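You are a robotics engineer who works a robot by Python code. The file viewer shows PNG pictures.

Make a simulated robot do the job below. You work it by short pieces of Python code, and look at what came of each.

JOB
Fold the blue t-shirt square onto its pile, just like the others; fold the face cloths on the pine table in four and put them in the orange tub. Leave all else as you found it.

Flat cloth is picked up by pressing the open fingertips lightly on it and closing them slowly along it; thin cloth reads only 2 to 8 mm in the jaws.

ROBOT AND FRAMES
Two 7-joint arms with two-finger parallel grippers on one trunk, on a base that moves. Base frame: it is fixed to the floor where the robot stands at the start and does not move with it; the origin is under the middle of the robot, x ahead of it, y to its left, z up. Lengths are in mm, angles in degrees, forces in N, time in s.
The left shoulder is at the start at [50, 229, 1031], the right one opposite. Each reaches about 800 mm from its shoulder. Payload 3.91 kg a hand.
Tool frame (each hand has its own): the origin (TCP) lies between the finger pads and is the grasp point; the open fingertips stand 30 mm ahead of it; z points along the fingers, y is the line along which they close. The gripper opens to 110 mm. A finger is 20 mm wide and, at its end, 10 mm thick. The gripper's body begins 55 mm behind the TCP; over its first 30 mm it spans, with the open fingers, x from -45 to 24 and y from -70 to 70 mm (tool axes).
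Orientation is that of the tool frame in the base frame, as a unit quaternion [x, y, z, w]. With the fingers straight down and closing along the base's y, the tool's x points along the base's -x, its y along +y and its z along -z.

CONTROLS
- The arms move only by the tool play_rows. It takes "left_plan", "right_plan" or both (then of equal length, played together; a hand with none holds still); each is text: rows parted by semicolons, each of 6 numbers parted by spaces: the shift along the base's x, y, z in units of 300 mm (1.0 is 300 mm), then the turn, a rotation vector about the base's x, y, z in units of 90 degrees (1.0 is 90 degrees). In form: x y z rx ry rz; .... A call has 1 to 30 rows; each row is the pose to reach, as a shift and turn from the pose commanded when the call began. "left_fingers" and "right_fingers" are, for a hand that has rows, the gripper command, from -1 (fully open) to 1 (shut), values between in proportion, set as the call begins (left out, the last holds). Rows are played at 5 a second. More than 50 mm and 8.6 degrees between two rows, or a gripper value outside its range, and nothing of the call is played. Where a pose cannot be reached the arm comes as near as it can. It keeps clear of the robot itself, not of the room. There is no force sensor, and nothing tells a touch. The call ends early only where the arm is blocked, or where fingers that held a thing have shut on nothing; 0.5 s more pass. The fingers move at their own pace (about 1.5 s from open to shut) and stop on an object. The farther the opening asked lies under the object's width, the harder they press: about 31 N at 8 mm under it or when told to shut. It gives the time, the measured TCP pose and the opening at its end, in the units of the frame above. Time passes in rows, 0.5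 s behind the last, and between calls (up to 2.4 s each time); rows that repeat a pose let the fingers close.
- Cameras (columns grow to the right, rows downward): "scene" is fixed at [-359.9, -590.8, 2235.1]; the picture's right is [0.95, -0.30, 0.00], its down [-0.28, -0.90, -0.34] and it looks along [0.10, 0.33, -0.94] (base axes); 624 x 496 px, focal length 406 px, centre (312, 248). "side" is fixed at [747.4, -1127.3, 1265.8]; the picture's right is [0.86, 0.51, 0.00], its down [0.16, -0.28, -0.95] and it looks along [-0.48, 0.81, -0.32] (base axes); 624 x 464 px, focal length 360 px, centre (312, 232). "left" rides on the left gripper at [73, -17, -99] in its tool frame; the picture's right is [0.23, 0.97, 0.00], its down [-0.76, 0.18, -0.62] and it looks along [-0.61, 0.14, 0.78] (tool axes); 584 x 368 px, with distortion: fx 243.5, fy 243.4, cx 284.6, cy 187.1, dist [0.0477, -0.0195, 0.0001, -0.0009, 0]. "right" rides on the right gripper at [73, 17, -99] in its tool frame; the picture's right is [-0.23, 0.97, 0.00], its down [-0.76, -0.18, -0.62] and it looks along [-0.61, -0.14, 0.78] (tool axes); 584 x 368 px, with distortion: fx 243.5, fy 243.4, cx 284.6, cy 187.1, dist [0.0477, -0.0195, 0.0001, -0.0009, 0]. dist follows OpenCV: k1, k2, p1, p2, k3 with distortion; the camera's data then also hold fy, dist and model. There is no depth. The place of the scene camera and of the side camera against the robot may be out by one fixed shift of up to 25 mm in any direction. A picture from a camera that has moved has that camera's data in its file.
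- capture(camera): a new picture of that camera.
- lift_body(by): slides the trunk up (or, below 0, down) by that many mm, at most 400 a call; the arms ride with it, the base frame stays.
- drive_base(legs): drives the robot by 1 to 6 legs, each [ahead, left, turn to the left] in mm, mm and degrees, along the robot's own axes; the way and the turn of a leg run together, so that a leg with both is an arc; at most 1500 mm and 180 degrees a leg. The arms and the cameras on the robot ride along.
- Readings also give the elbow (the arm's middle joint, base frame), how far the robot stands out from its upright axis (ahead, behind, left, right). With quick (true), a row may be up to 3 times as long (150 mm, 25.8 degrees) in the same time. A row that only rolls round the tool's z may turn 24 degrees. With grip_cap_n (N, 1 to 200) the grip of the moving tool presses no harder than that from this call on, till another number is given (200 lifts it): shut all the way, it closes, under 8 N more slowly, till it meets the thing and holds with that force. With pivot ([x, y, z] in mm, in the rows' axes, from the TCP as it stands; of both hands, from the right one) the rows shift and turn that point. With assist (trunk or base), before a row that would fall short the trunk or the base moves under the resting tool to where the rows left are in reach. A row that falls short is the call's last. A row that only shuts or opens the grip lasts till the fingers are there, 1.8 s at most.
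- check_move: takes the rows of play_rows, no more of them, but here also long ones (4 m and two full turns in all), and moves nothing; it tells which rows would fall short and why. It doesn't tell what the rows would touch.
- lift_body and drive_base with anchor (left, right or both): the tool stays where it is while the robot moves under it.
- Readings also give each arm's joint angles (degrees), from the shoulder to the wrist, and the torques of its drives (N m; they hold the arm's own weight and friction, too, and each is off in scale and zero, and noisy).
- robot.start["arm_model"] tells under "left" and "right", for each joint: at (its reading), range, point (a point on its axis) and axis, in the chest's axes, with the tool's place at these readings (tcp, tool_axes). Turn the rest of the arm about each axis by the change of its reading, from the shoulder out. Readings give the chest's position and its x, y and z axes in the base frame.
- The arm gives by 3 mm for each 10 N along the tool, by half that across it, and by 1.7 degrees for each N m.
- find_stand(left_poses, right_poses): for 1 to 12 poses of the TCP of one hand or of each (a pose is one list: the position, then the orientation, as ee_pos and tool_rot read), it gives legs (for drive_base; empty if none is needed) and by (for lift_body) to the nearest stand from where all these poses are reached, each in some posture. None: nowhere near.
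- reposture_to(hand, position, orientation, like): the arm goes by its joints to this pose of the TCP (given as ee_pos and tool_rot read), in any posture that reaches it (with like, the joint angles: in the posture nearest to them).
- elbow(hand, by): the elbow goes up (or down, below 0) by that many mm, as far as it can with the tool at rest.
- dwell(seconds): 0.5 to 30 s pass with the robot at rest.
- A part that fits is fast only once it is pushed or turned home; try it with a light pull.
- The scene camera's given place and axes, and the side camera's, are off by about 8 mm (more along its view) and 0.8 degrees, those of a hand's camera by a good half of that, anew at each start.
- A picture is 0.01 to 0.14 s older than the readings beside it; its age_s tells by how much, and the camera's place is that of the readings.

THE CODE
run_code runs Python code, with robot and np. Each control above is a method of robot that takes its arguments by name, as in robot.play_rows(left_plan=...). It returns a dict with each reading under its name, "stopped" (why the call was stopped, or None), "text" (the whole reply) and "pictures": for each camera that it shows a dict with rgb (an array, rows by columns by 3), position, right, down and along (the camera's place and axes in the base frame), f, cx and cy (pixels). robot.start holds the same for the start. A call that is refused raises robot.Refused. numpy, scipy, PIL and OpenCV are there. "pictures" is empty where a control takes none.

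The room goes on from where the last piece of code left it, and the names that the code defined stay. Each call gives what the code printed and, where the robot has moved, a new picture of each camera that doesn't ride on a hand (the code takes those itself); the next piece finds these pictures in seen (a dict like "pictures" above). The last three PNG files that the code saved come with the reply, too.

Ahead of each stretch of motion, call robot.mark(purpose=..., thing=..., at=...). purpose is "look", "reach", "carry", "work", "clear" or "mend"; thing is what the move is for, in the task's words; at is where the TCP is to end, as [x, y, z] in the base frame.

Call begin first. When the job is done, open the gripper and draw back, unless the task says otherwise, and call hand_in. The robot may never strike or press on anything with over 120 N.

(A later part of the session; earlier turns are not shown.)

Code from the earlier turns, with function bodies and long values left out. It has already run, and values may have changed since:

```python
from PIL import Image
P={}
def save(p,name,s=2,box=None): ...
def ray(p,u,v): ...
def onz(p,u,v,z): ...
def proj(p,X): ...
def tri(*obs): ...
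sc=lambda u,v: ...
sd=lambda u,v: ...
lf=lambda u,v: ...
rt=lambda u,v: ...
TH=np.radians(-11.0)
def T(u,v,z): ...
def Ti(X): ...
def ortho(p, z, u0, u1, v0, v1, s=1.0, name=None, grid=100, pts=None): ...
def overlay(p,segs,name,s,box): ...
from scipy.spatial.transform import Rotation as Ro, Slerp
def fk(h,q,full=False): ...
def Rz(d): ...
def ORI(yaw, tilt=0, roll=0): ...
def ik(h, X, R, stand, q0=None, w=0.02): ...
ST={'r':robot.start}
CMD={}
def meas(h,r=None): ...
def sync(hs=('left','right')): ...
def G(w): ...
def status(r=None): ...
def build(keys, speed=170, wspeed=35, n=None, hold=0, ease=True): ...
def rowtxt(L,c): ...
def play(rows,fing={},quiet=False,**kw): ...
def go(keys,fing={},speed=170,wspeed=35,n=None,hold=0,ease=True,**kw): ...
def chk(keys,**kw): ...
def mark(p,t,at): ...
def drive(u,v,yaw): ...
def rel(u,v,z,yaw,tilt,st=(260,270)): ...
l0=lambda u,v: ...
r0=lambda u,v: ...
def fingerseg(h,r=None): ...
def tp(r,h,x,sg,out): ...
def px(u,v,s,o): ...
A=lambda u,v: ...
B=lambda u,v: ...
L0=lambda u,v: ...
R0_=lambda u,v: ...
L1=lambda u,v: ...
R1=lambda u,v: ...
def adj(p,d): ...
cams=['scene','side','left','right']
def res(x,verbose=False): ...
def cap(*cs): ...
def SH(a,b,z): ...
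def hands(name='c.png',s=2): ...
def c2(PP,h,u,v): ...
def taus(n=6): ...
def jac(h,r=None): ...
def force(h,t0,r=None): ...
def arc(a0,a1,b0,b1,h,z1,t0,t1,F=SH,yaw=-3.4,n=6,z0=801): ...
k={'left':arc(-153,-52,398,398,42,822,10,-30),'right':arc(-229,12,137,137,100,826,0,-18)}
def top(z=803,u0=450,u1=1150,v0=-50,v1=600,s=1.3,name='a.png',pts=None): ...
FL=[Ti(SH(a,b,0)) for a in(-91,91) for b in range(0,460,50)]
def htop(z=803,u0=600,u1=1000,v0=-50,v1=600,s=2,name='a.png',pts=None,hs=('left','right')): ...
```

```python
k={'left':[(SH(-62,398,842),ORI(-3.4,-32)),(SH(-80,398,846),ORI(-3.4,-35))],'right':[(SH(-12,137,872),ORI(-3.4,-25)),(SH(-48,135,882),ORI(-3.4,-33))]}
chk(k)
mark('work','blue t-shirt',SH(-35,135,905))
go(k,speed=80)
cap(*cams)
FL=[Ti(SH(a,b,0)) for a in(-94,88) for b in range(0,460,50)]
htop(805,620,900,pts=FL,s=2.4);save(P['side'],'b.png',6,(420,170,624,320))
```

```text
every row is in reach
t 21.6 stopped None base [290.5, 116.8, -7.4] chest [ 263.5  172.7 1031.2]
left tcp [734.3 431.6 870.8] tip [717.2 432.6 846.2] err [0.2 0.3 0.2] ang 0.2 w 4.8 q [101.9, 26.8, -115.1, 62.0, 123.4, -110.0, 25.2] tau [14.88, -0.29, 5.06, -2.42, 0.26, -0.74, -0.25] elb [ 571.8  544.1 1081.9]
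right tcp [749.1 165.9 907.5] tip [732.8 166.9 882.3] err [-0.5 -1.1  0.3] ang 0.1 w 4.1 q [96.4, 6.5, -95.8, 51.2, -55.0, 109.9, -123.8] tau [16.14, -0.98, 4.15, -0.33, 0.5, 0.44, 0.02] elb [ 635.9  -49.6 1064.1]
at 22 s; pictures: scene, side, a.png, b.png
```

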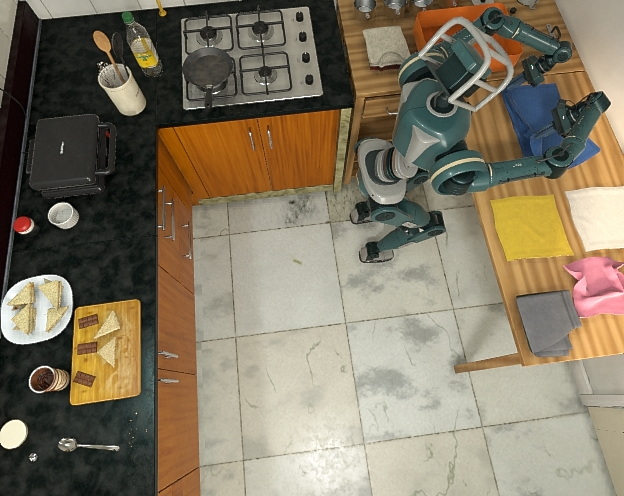

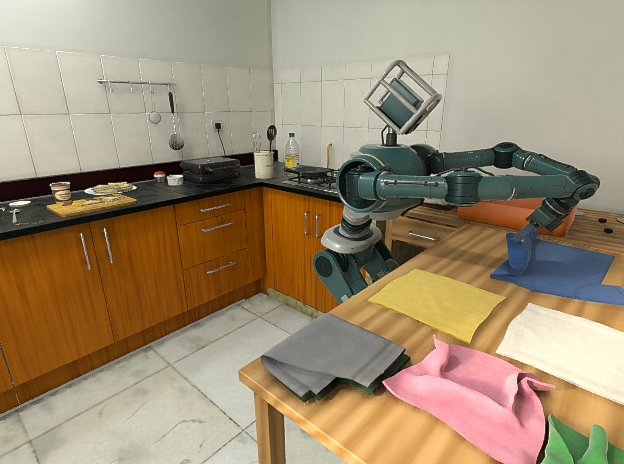

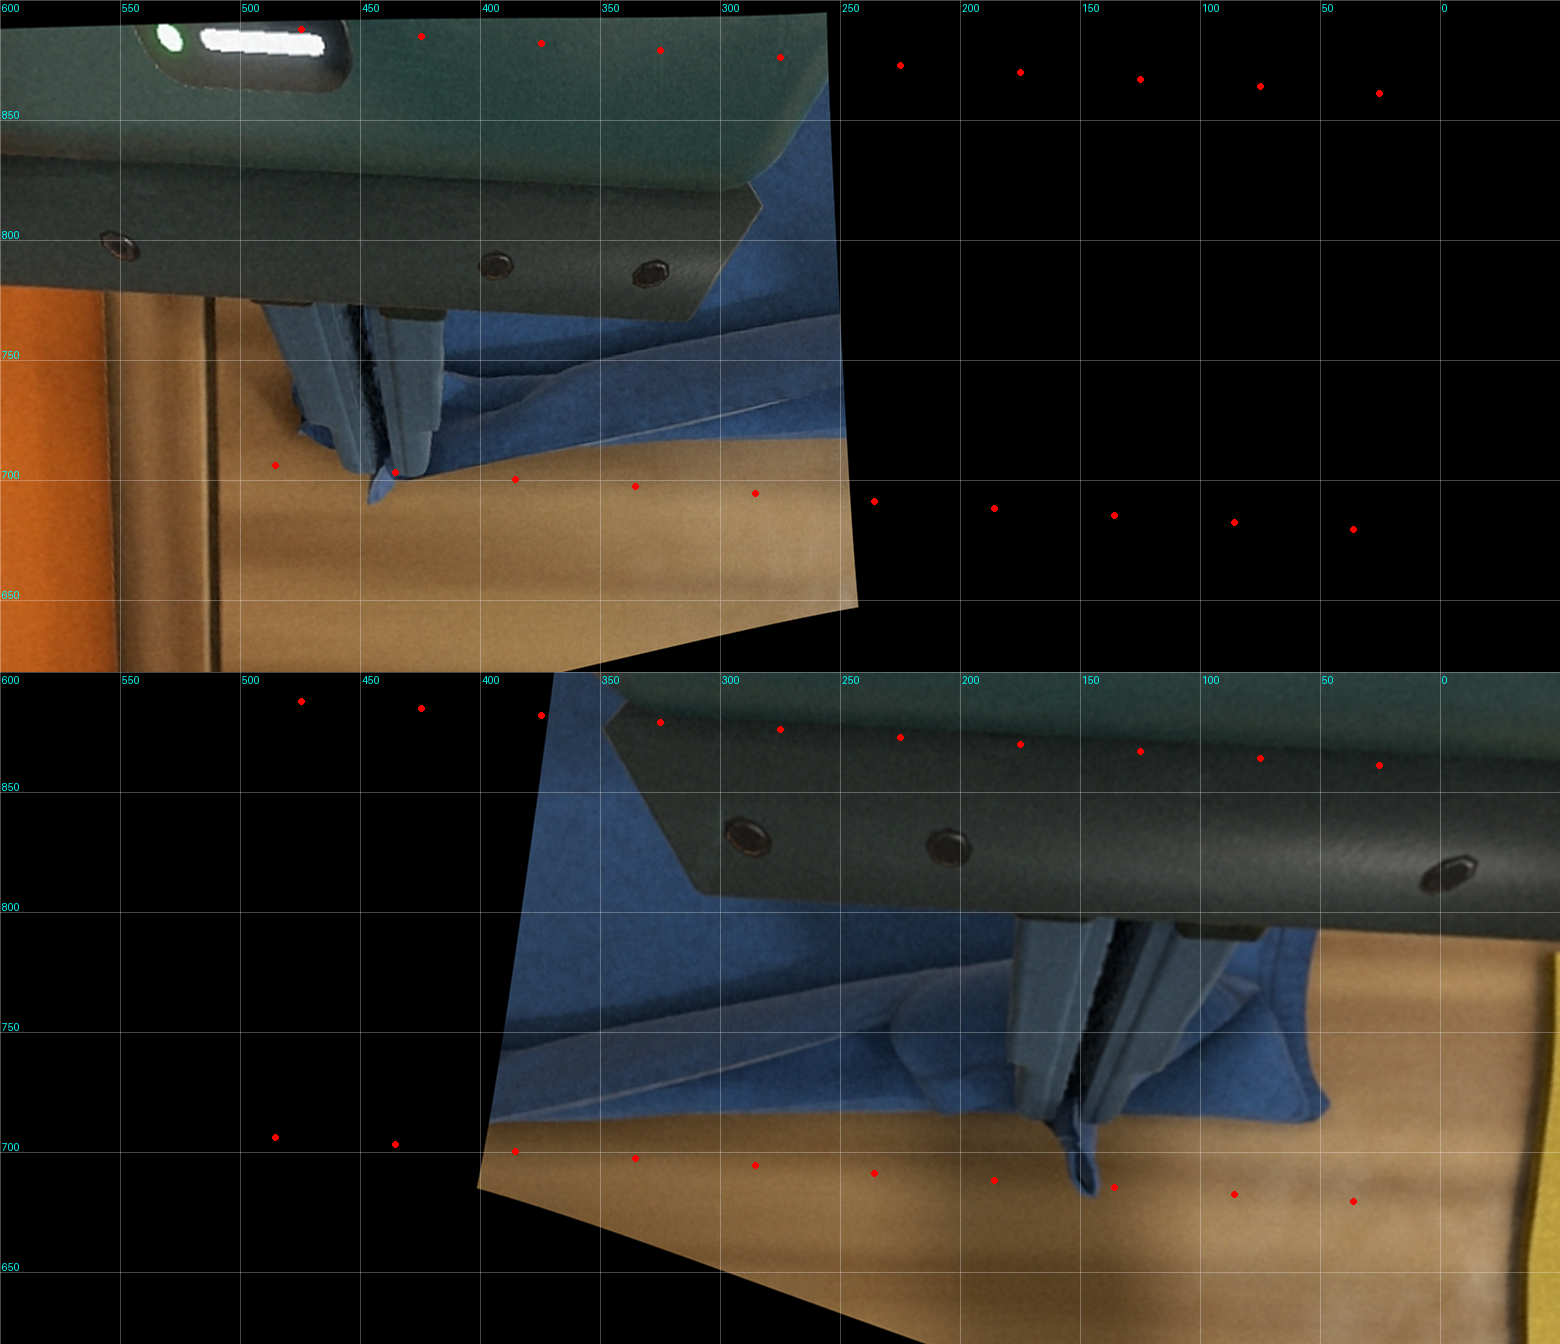

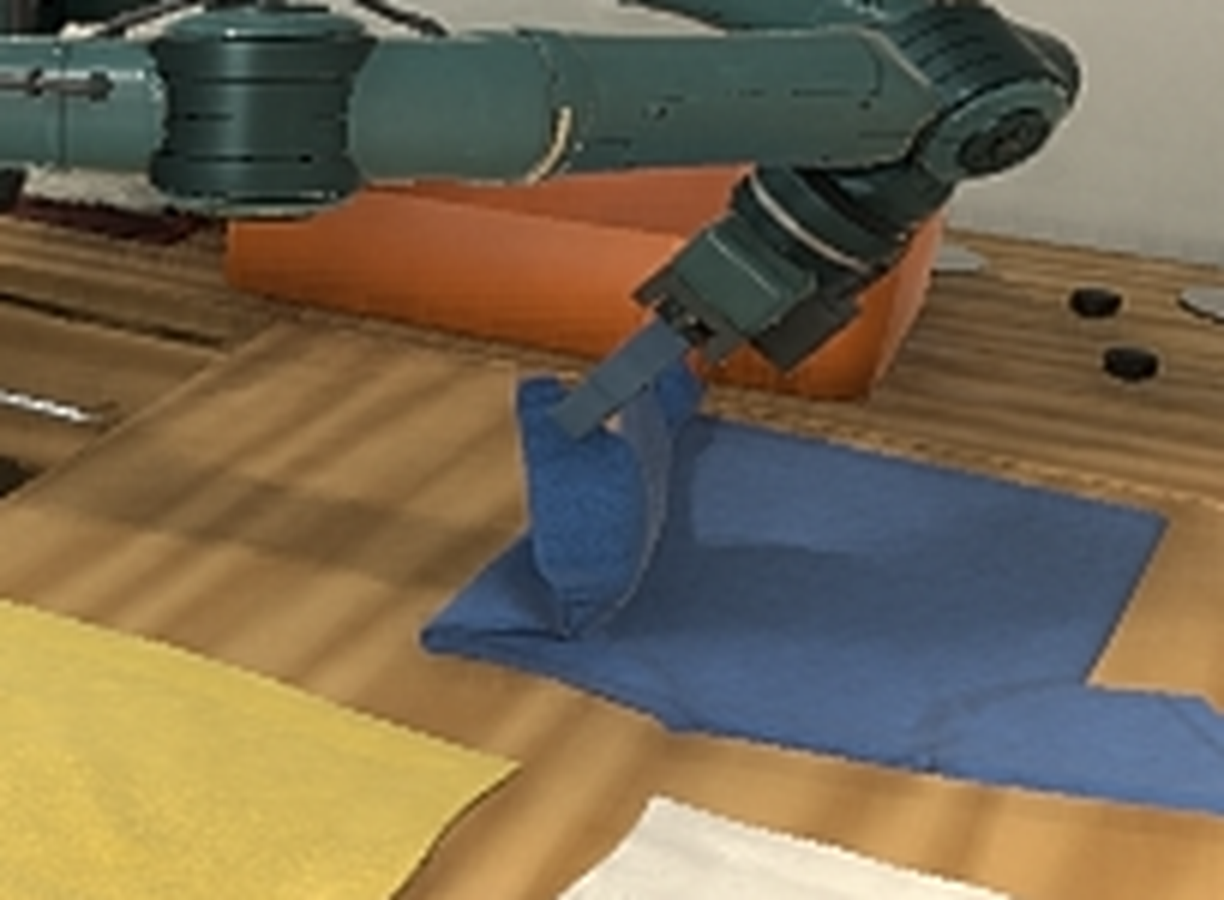

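```python
k={'left':[(SH(-92,398,860),ORI(-3.4,-25)),(SH(-108,398,860),ORI(-3.4,-20))],'right':[(SH(-75,137,928),ORI(-3.4,-22)),(SH(-108,137,938),ORI(-3.4,-15))]}
chk(k)
mark('work','blue t-shirt',SH(-100,137,967))
go(k,speed=80)
cap(*cams)
htop(805,620,900,pts=FL,s=2.4);save(P['side'],'b.png',6,(420,170,624,320));top(pts=FL,name='c.png')
```

```text
every row is in reach
t 23.4 stopped None base [290.5, 116.8, -7.4] chest [ 263.5  172.6 1030.8]
left tcp [699.1 433.  888.3] tip [688.9 433.6 860.1] err [-0.1 -0.4  0.1] ang 0.2 w 4.8 q [110.6, 40.1, -114.0, 87.9, 118.0, -96.8, 35.9] tau [13.42, -0.4, 5.83, -2.08, 0.21, -0.41, -0.18] elb [ 523.4  603.8 1110.8]
right tcp [681.6 172.2 967. ] tip [673.8 172.8 938. ] err [ 0.3 -0.8  0. ] ang 0.2 w 4.1 q [109.1, 17.3, -94.2, 85.3, -57.3, 96.8, -104.0] tau [13.76, -0.87, 5.68, -1.41, 0.39, 0.28, 0.04] elb [ 617.  -108.1 1128. ]
at 24 s; pictures: scene, side, a.png, b.png, c.png
```

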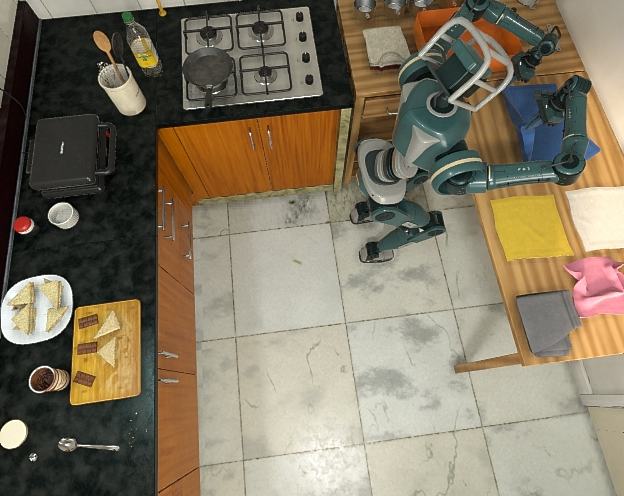

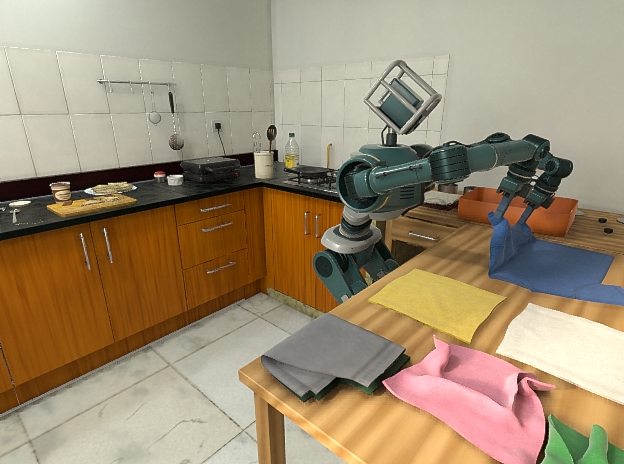

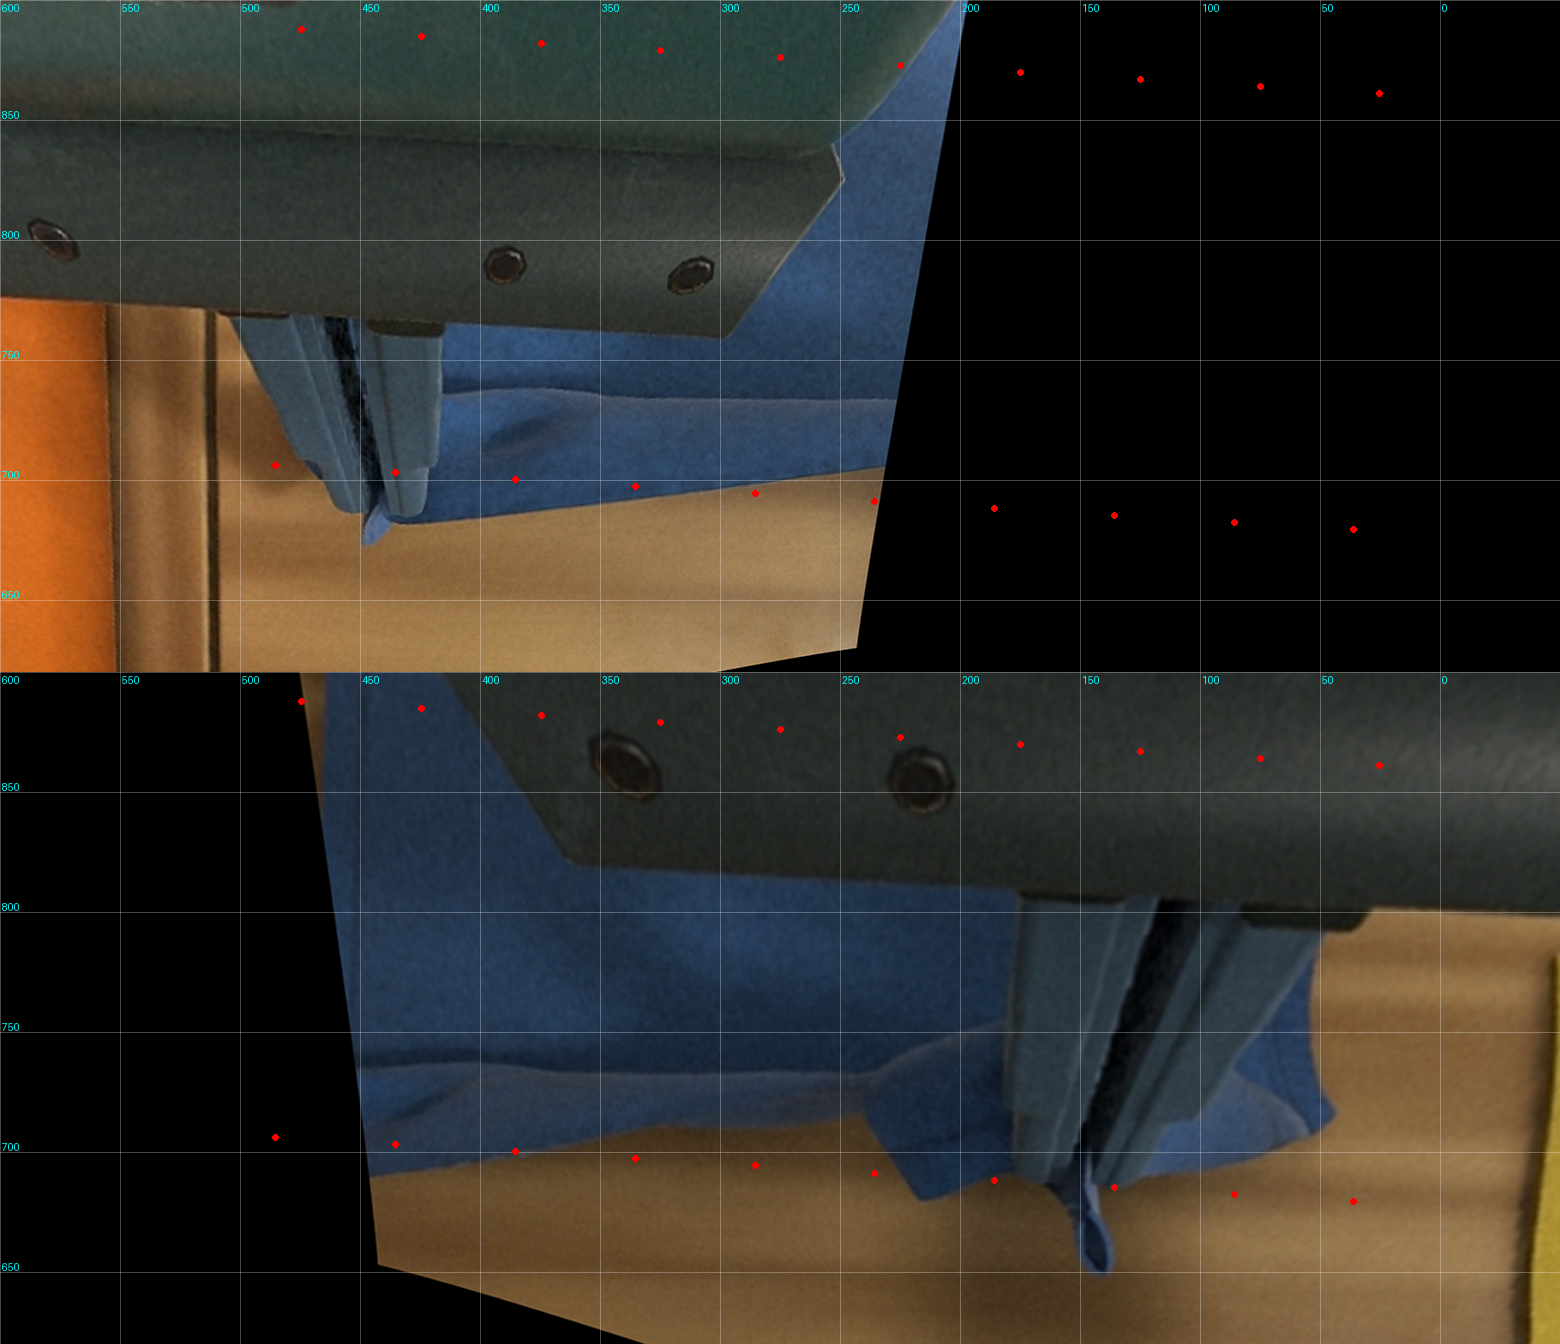

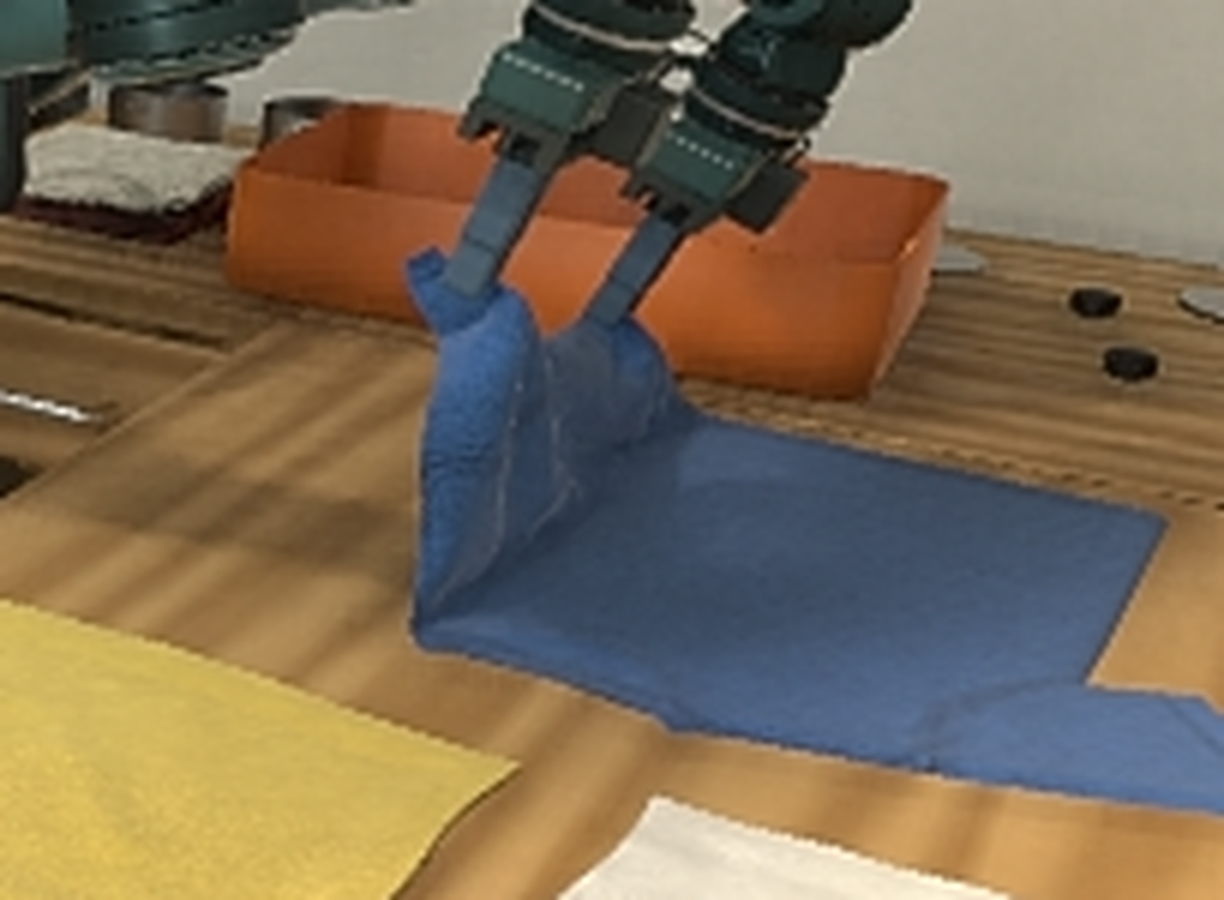

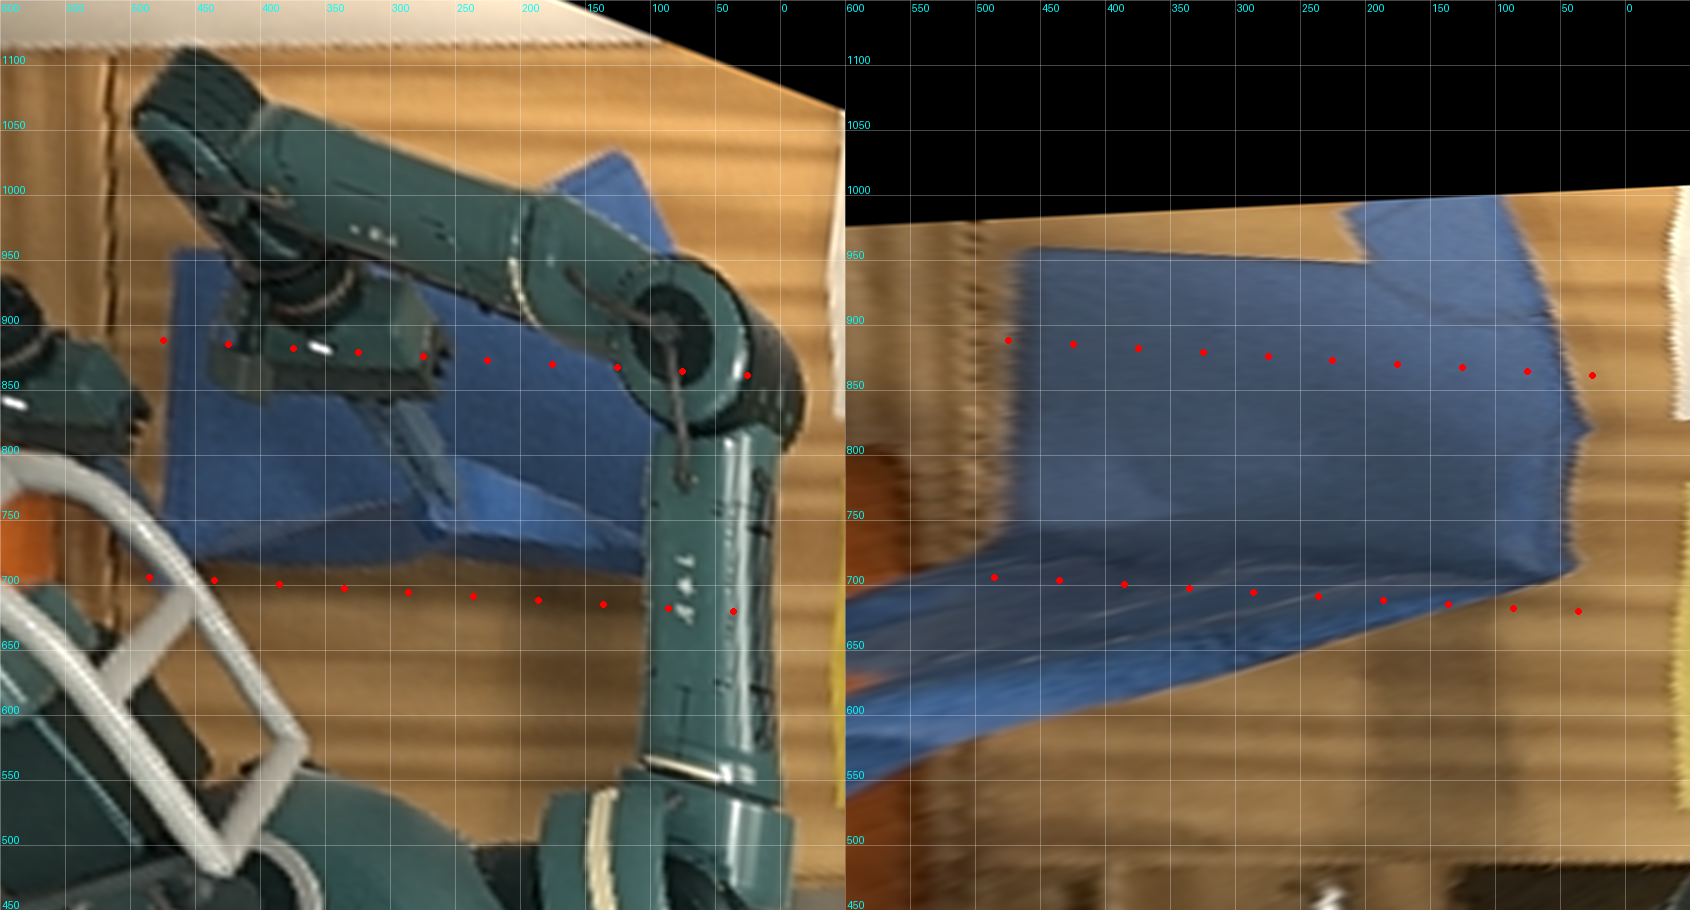

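```python
mark('mend','blue t-shirt',SH(-232,130,835))
k={'left':[(SH(-138,398,832),ORI(-3.4,-5)),(SH(-158,398,803),ORI(-3.4,5))],'right':[(SH(-175,137,875),ORI(-3.4,-8)),(SH(-234,137,803),ORI(-3.4,0))]}
go(k,speed=110,quiet=True)
go({'left':[(SH(-158,411,802),ORI(-3.4,5))],'right':[(SH(-234,130,802),ORI(-3.4,0))]},{'left':33,'right':33},n=3,ease=False,quiet=True)
def OT(yaw,lean,fy=-3.4,tilt=0):
    # hand yawed by `yaw` from the fold frame fy, then leaned about the fold axis (lean>0: fingers point to +a)
    ax=Rz(np.degrees(TH)+fy)@np.array([0,1.,0])
    return Ro.from_rotvec(-ax*np.radians(lean)).as_matrix()@ORI(fy+yaw,tilt)
k={'left':[(SH(-157,414,835),OT(-8,0)),(SH(-150,428,845),OT(-90,0))],'right':[(SH(-234,128,835),OT(8,0)),(SH(-230,120,845),OT(90,0))]}
chk(k)
go(k,wspeed=45)
cap(*cams);hands();top(pts=FL);htop(802,480,800,s=2.4,name='b.png')
```

```text
every row is in reach
t 30.7 stopped None base [290.5, 116.8, -7.4] chest [ 263.5  173.  1030.5]
left tcp [648.6 466.5 874.9] tip [648.7 466.6 844.9] err [-0.2  0.1 -0.1] ang 0.3 w 33.0 q [113.6, 61.8, -111.5, 116.4, 99.4, -84.6, -44.8] tau [9.31, -1.53, 6.13, -1.52, 0.05, -0.12, -0.18] elb [ 435.9  677.7 1088.9]
right tcp [551.1 163.5 875.3] tip [551.2 163.3 845.3] err [ 0.4 -0.3  0.3] ang 0.3 w 33.3 q [104.9, 20.6, -95.7, 125.8, -78.8, 81.8, -159.5] tau [10.81, -0.09, 4.6, -0.27, 0.04, 0.12, 0.12] elb [ 619.3 -126.1 1104.8]
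at 31 s; pictures: scene, side, c.png, a.png, b.png
```

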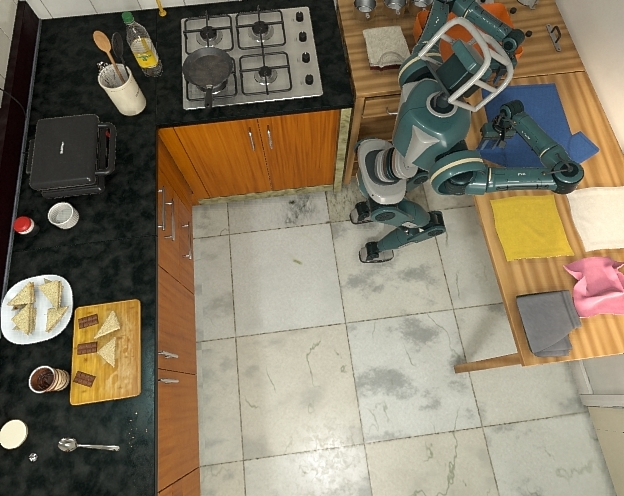

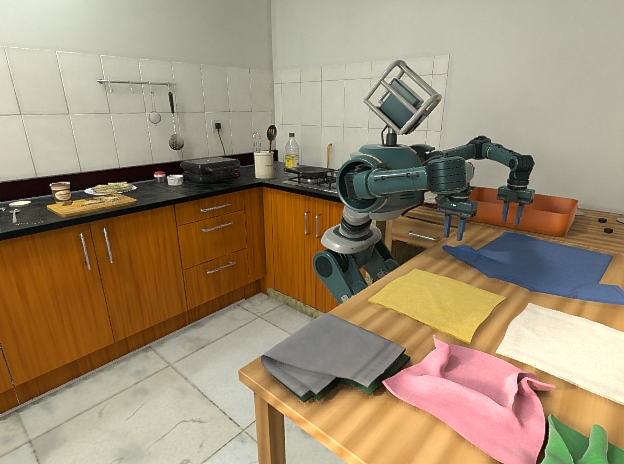

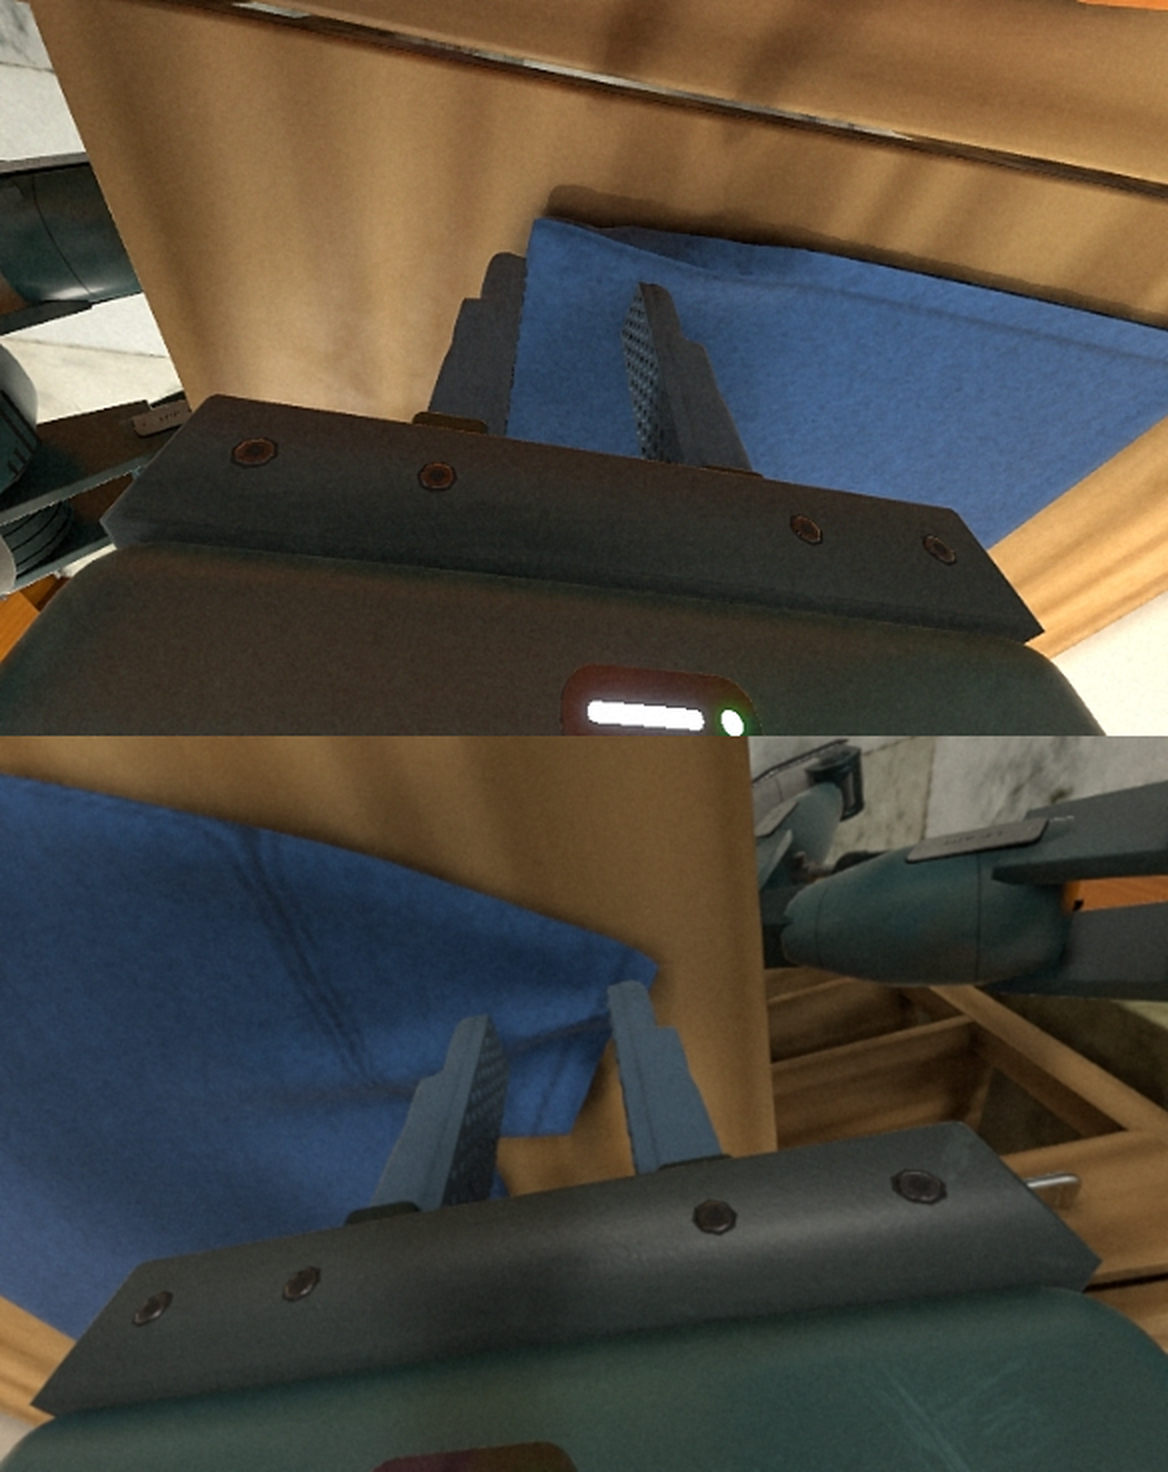

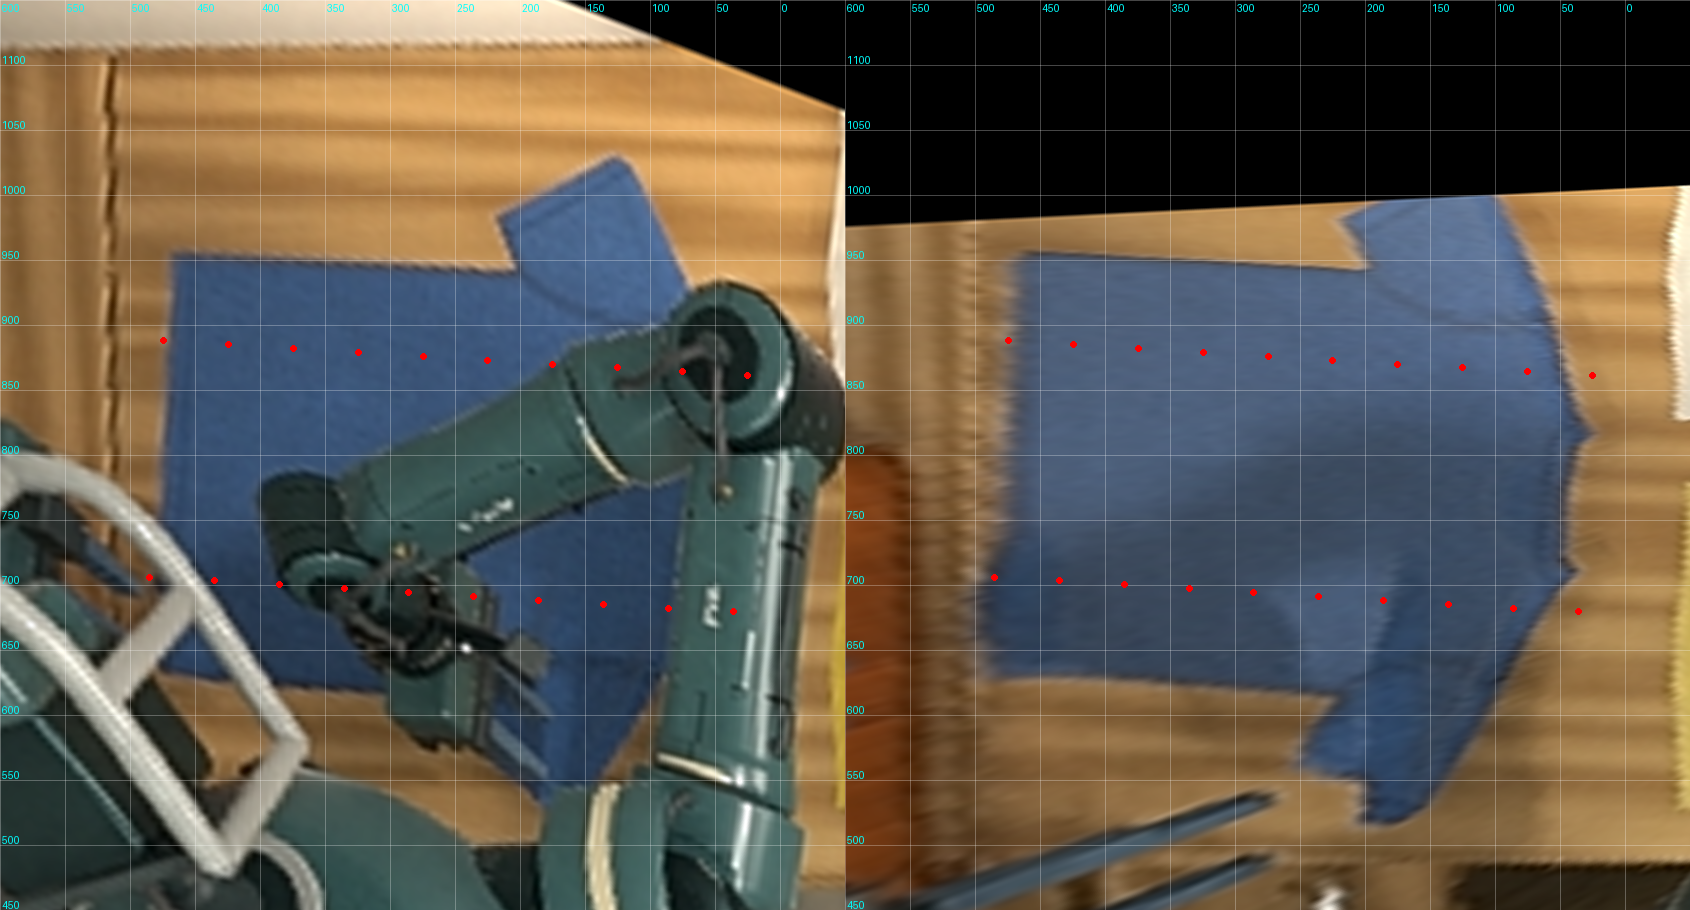

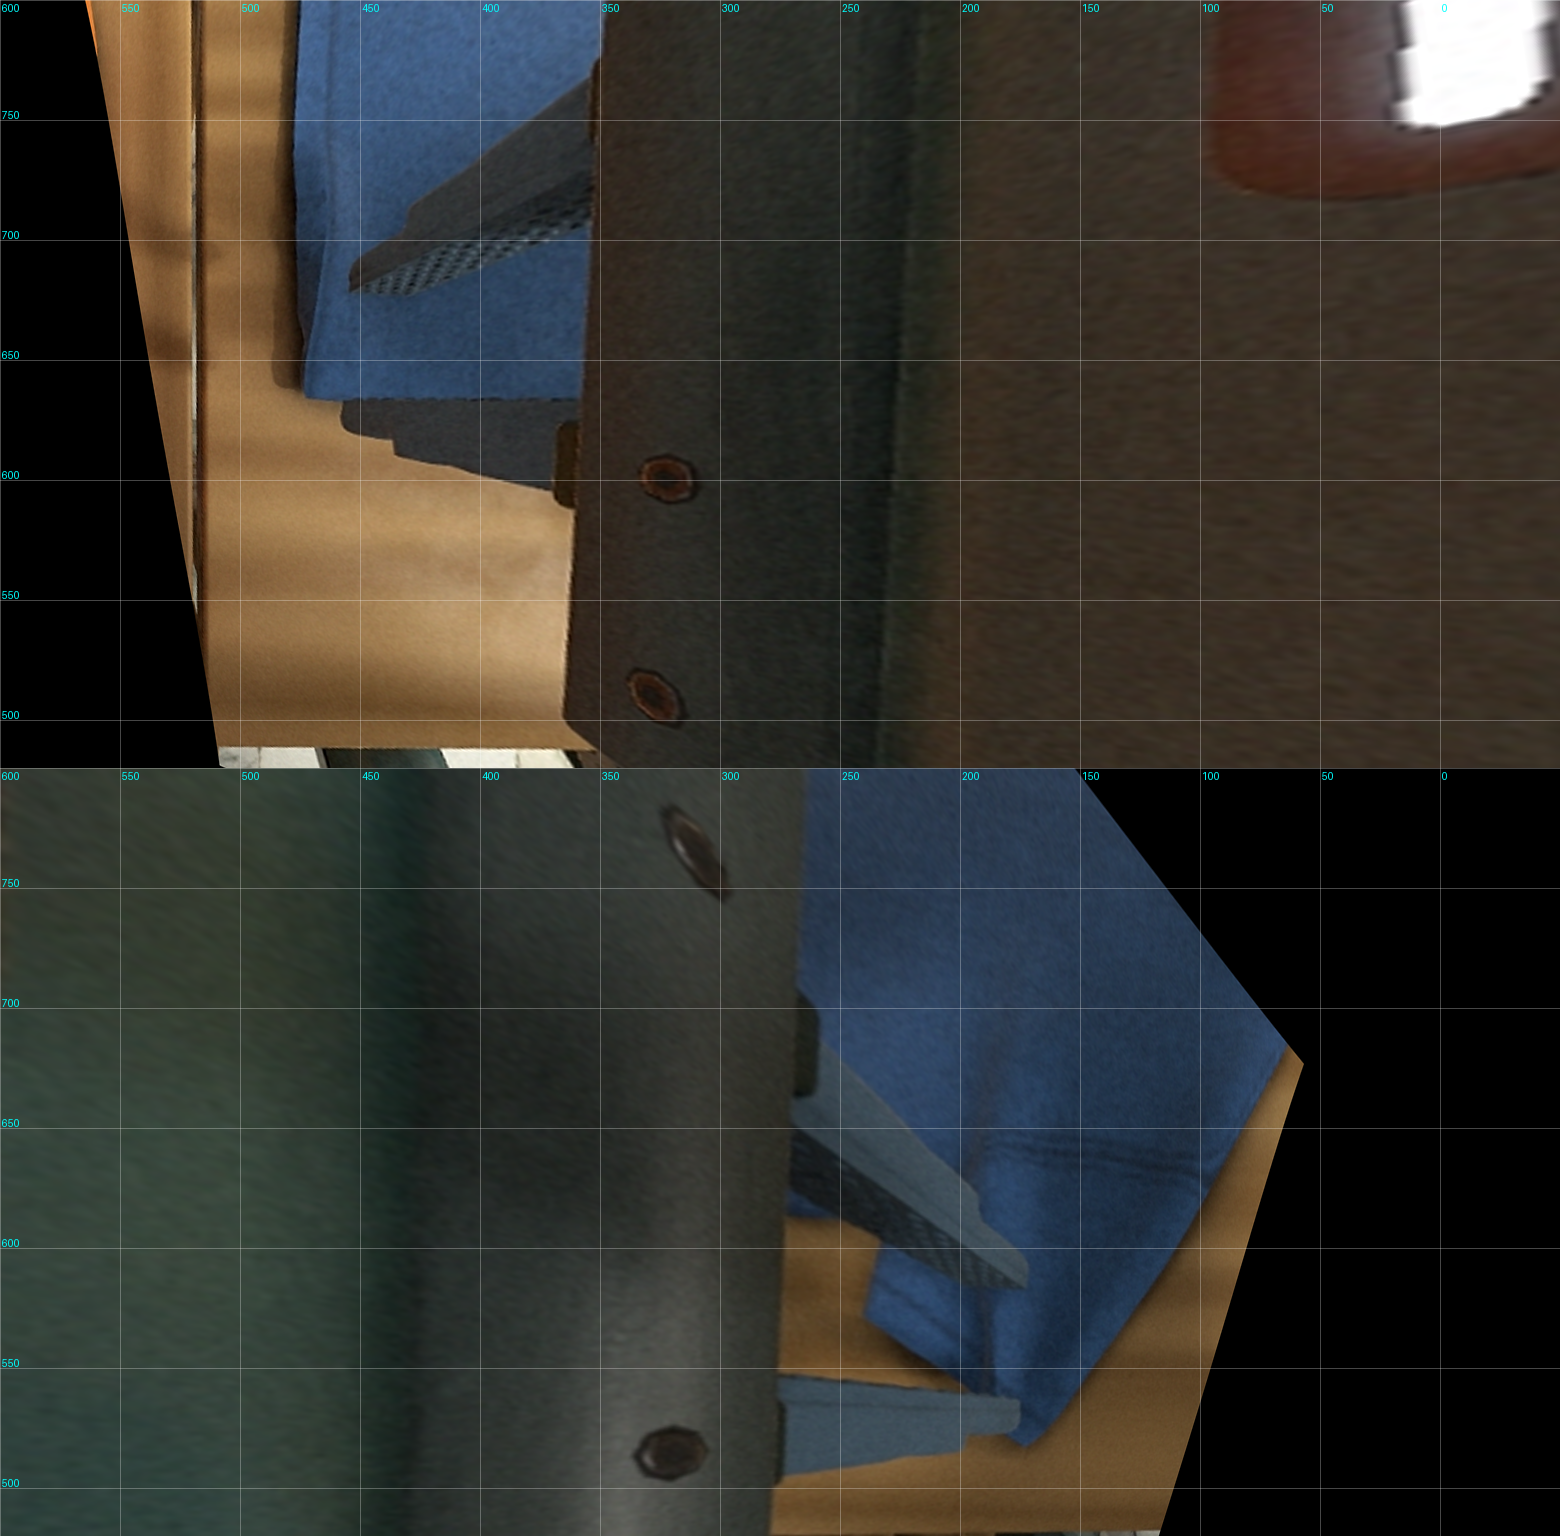

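```python
SA=np.radians(4.0);SO=np.array([763.5,30.5]);FY=-4.0
def stand():
    r=ST['r'];c=Ti(r['chest position']);ax=np.array(r['chest axes']);return (c[0],c[1],r['robot x, y, heading'][2]+11,c[2])
def sim(h,K,st=None,q=None):
    q=np.array(ST['r'][h+'_joint angles']) if q is None else q
    for p,R in K:
        q,e,a,el=ik(h,p-30*R[:,2],R,st or stand(),q);print(h,Ti(p),q,e,a,el)
    return q
q=np.array(ST['r']['right_joint angles']);q[6]+=180
sim('right',[(SH(-231,128,800),OT(-90,0,FY)),(SH(-91,128,920),OT(-90,-10,FY)),(SH(12,128,820),OT(-90,-22,FY))],q=q)
sim('left',[(SH(-143,418,800),OT(-90,0,FY)),(SH(-66,418,820),OT(-90,-35,FY))])
mark('mend','blue t-shirt',SH(-231,128,828))
p,R=CMD['right']
L=[(p,Rz(-180.6*i/9)@R) for i in range(1,10)]
play({'right':L},{'right':30},quiet=True)
def touch(tgt,fing={},zt=797.5,speed=60,via=None):
    # tgt {hand:(xy point,R)}: come down and rest lightly
    k={h:((via[h] if via else [])+[(np.r_[p[:2],zt+9],R),(np.r_[p[:2],zt],R)]) for h,(p,R) in tgt.items()}
    go(k,fing,speed=speed)
touch({'left':(SH(-143.5,418,0),OT(-90,0,FY)),'right':(SH(-231,128,0),OT(-90,0,FY))},{'left':27})
cap('left','right');hands()
```

```text
right [542.  174.3 800. ] [ 100.   17. -101.  126.  -86.   78.   25.] 0.0 0.0 [ 629.4 -106.9 1081. ]
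right [681.7 164.5 920. ] [104.  20. -89.  90. -67.  98. -10.] 0.0 0.0 [ 622.4 -120.5 1101.4]
right [784.4 157.4 820. ] [ 91.   6. -94.  47. -70. 102. -40.] 0.0 0.0 [ 638.3  -43.8 1034.1]
left [650.  457.5 800. ] [ 108.   60. -114.  117.   95.  -79.  -43.] 0.0 0.0 [ 448.4  673.1 1077. ]
left [726.8 452.1 820. ] [  95.   27. -109.   57.  115. -112.  -69.] 0.0 0.0 [ 574.8  546.2 1051.2]
t 34.5 stopped None base [290.4, 116.8, -7.4] chest [ 263.1  172.7 1030.8]
left tcp [649.4 457.7 829.1] tip [649.6 457.8 799.1] err [-0.1  0.2  1.6] ang 0.5 w 26.9 q [109.2, 60.0, -115.4, 117.0, 94.4, -77.9, -42.9] tau [7.92, -1.41, 4.9, -0.7, 0.08, 0.14, -0.18] elb [ 447.8  673.  1079. ]
right tcp [542.3 174.  829.6] tip [542.2 174.  799.6] err [ 0.3 -0.3  2.1] ang 0.2 w 30.3 q [115.6, 12.6, -113.4, 125.9, -77.9, 62.0, 22.3] tau [9.29, 0.02, 3.0, -0.99, 0.15, 0.07, 0.06] elb [ 609.5  -85.3 1156. ]
at 35 s; pictures: scene, side, c.png
```

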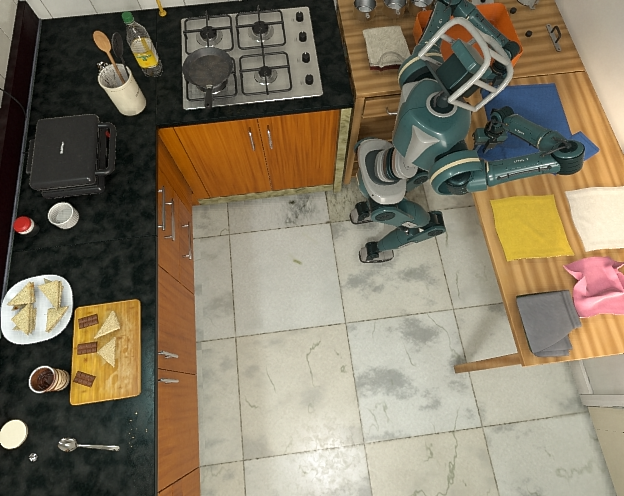

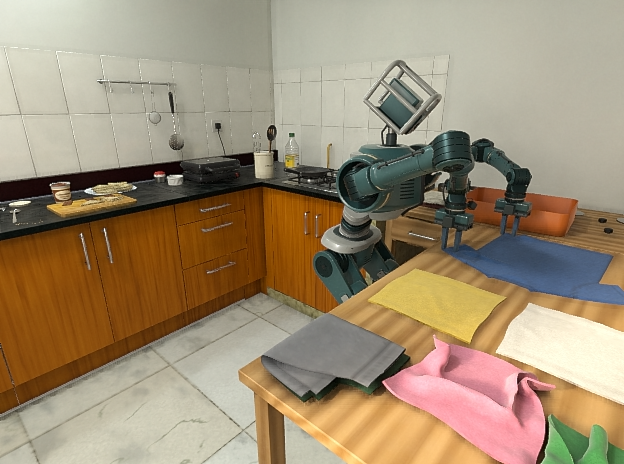

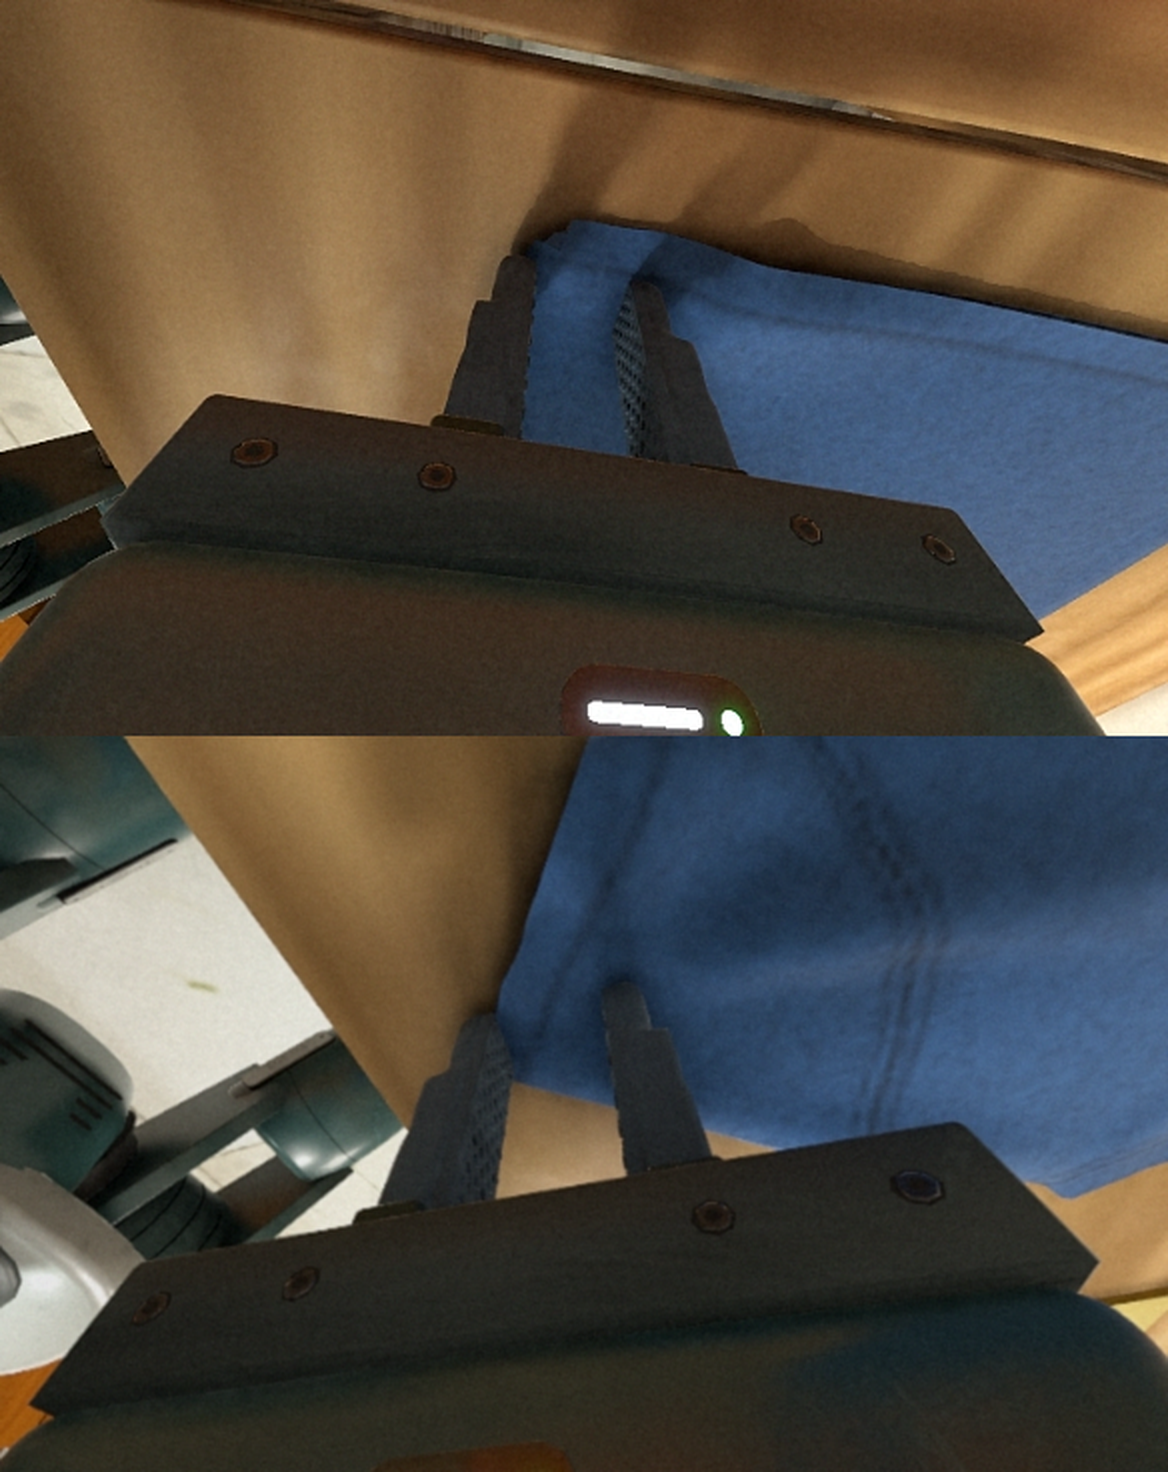

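```python
mark('work','blue t-shirt',SH(-132,418,828))
go({'left':[(SH(-133,418,798),OT(-90,0,FY))],'right':[(SH(-220,128,798),OT(-90,0,FY))]},{'left':0,'right':0},n=4,ease=False,hold=1)
cap('left','right');hands()
```

```text
t 36.3 stopped None base [290.5, 116.8, -7.4] chest [ 263.1  172.7 1030.9]
left tcp [660.5 456.5 829.6] tip [660.7 456.5 799.6] err [ 0.5 -0.2  1.6] ang 0.4 w 3.7 q [108.6, 58.3, -114.8, 114.4, 95.0, -77.9, -44.2] tau [8.47, -0.94, 4.74, -0.54, 0.21, 0.05, -0.17] elb [ 456.   668.3 1080. ]
right tcp [553.2 173.8 830. ] tip [553.1 174.  800. ] err [0.2 0.3 2. ] ang 0.4 w 6.5 q [115.9, 13.1, -114.3, 124.3, -77.2, 61.7, 19.7] tau [9.39, 0.21, 2.84, -0.28, -0.03, -0.21, 0.1] elb [ 609.   -88.3 1157. ]
at 37 s; pictures: scene, side, c.png
```

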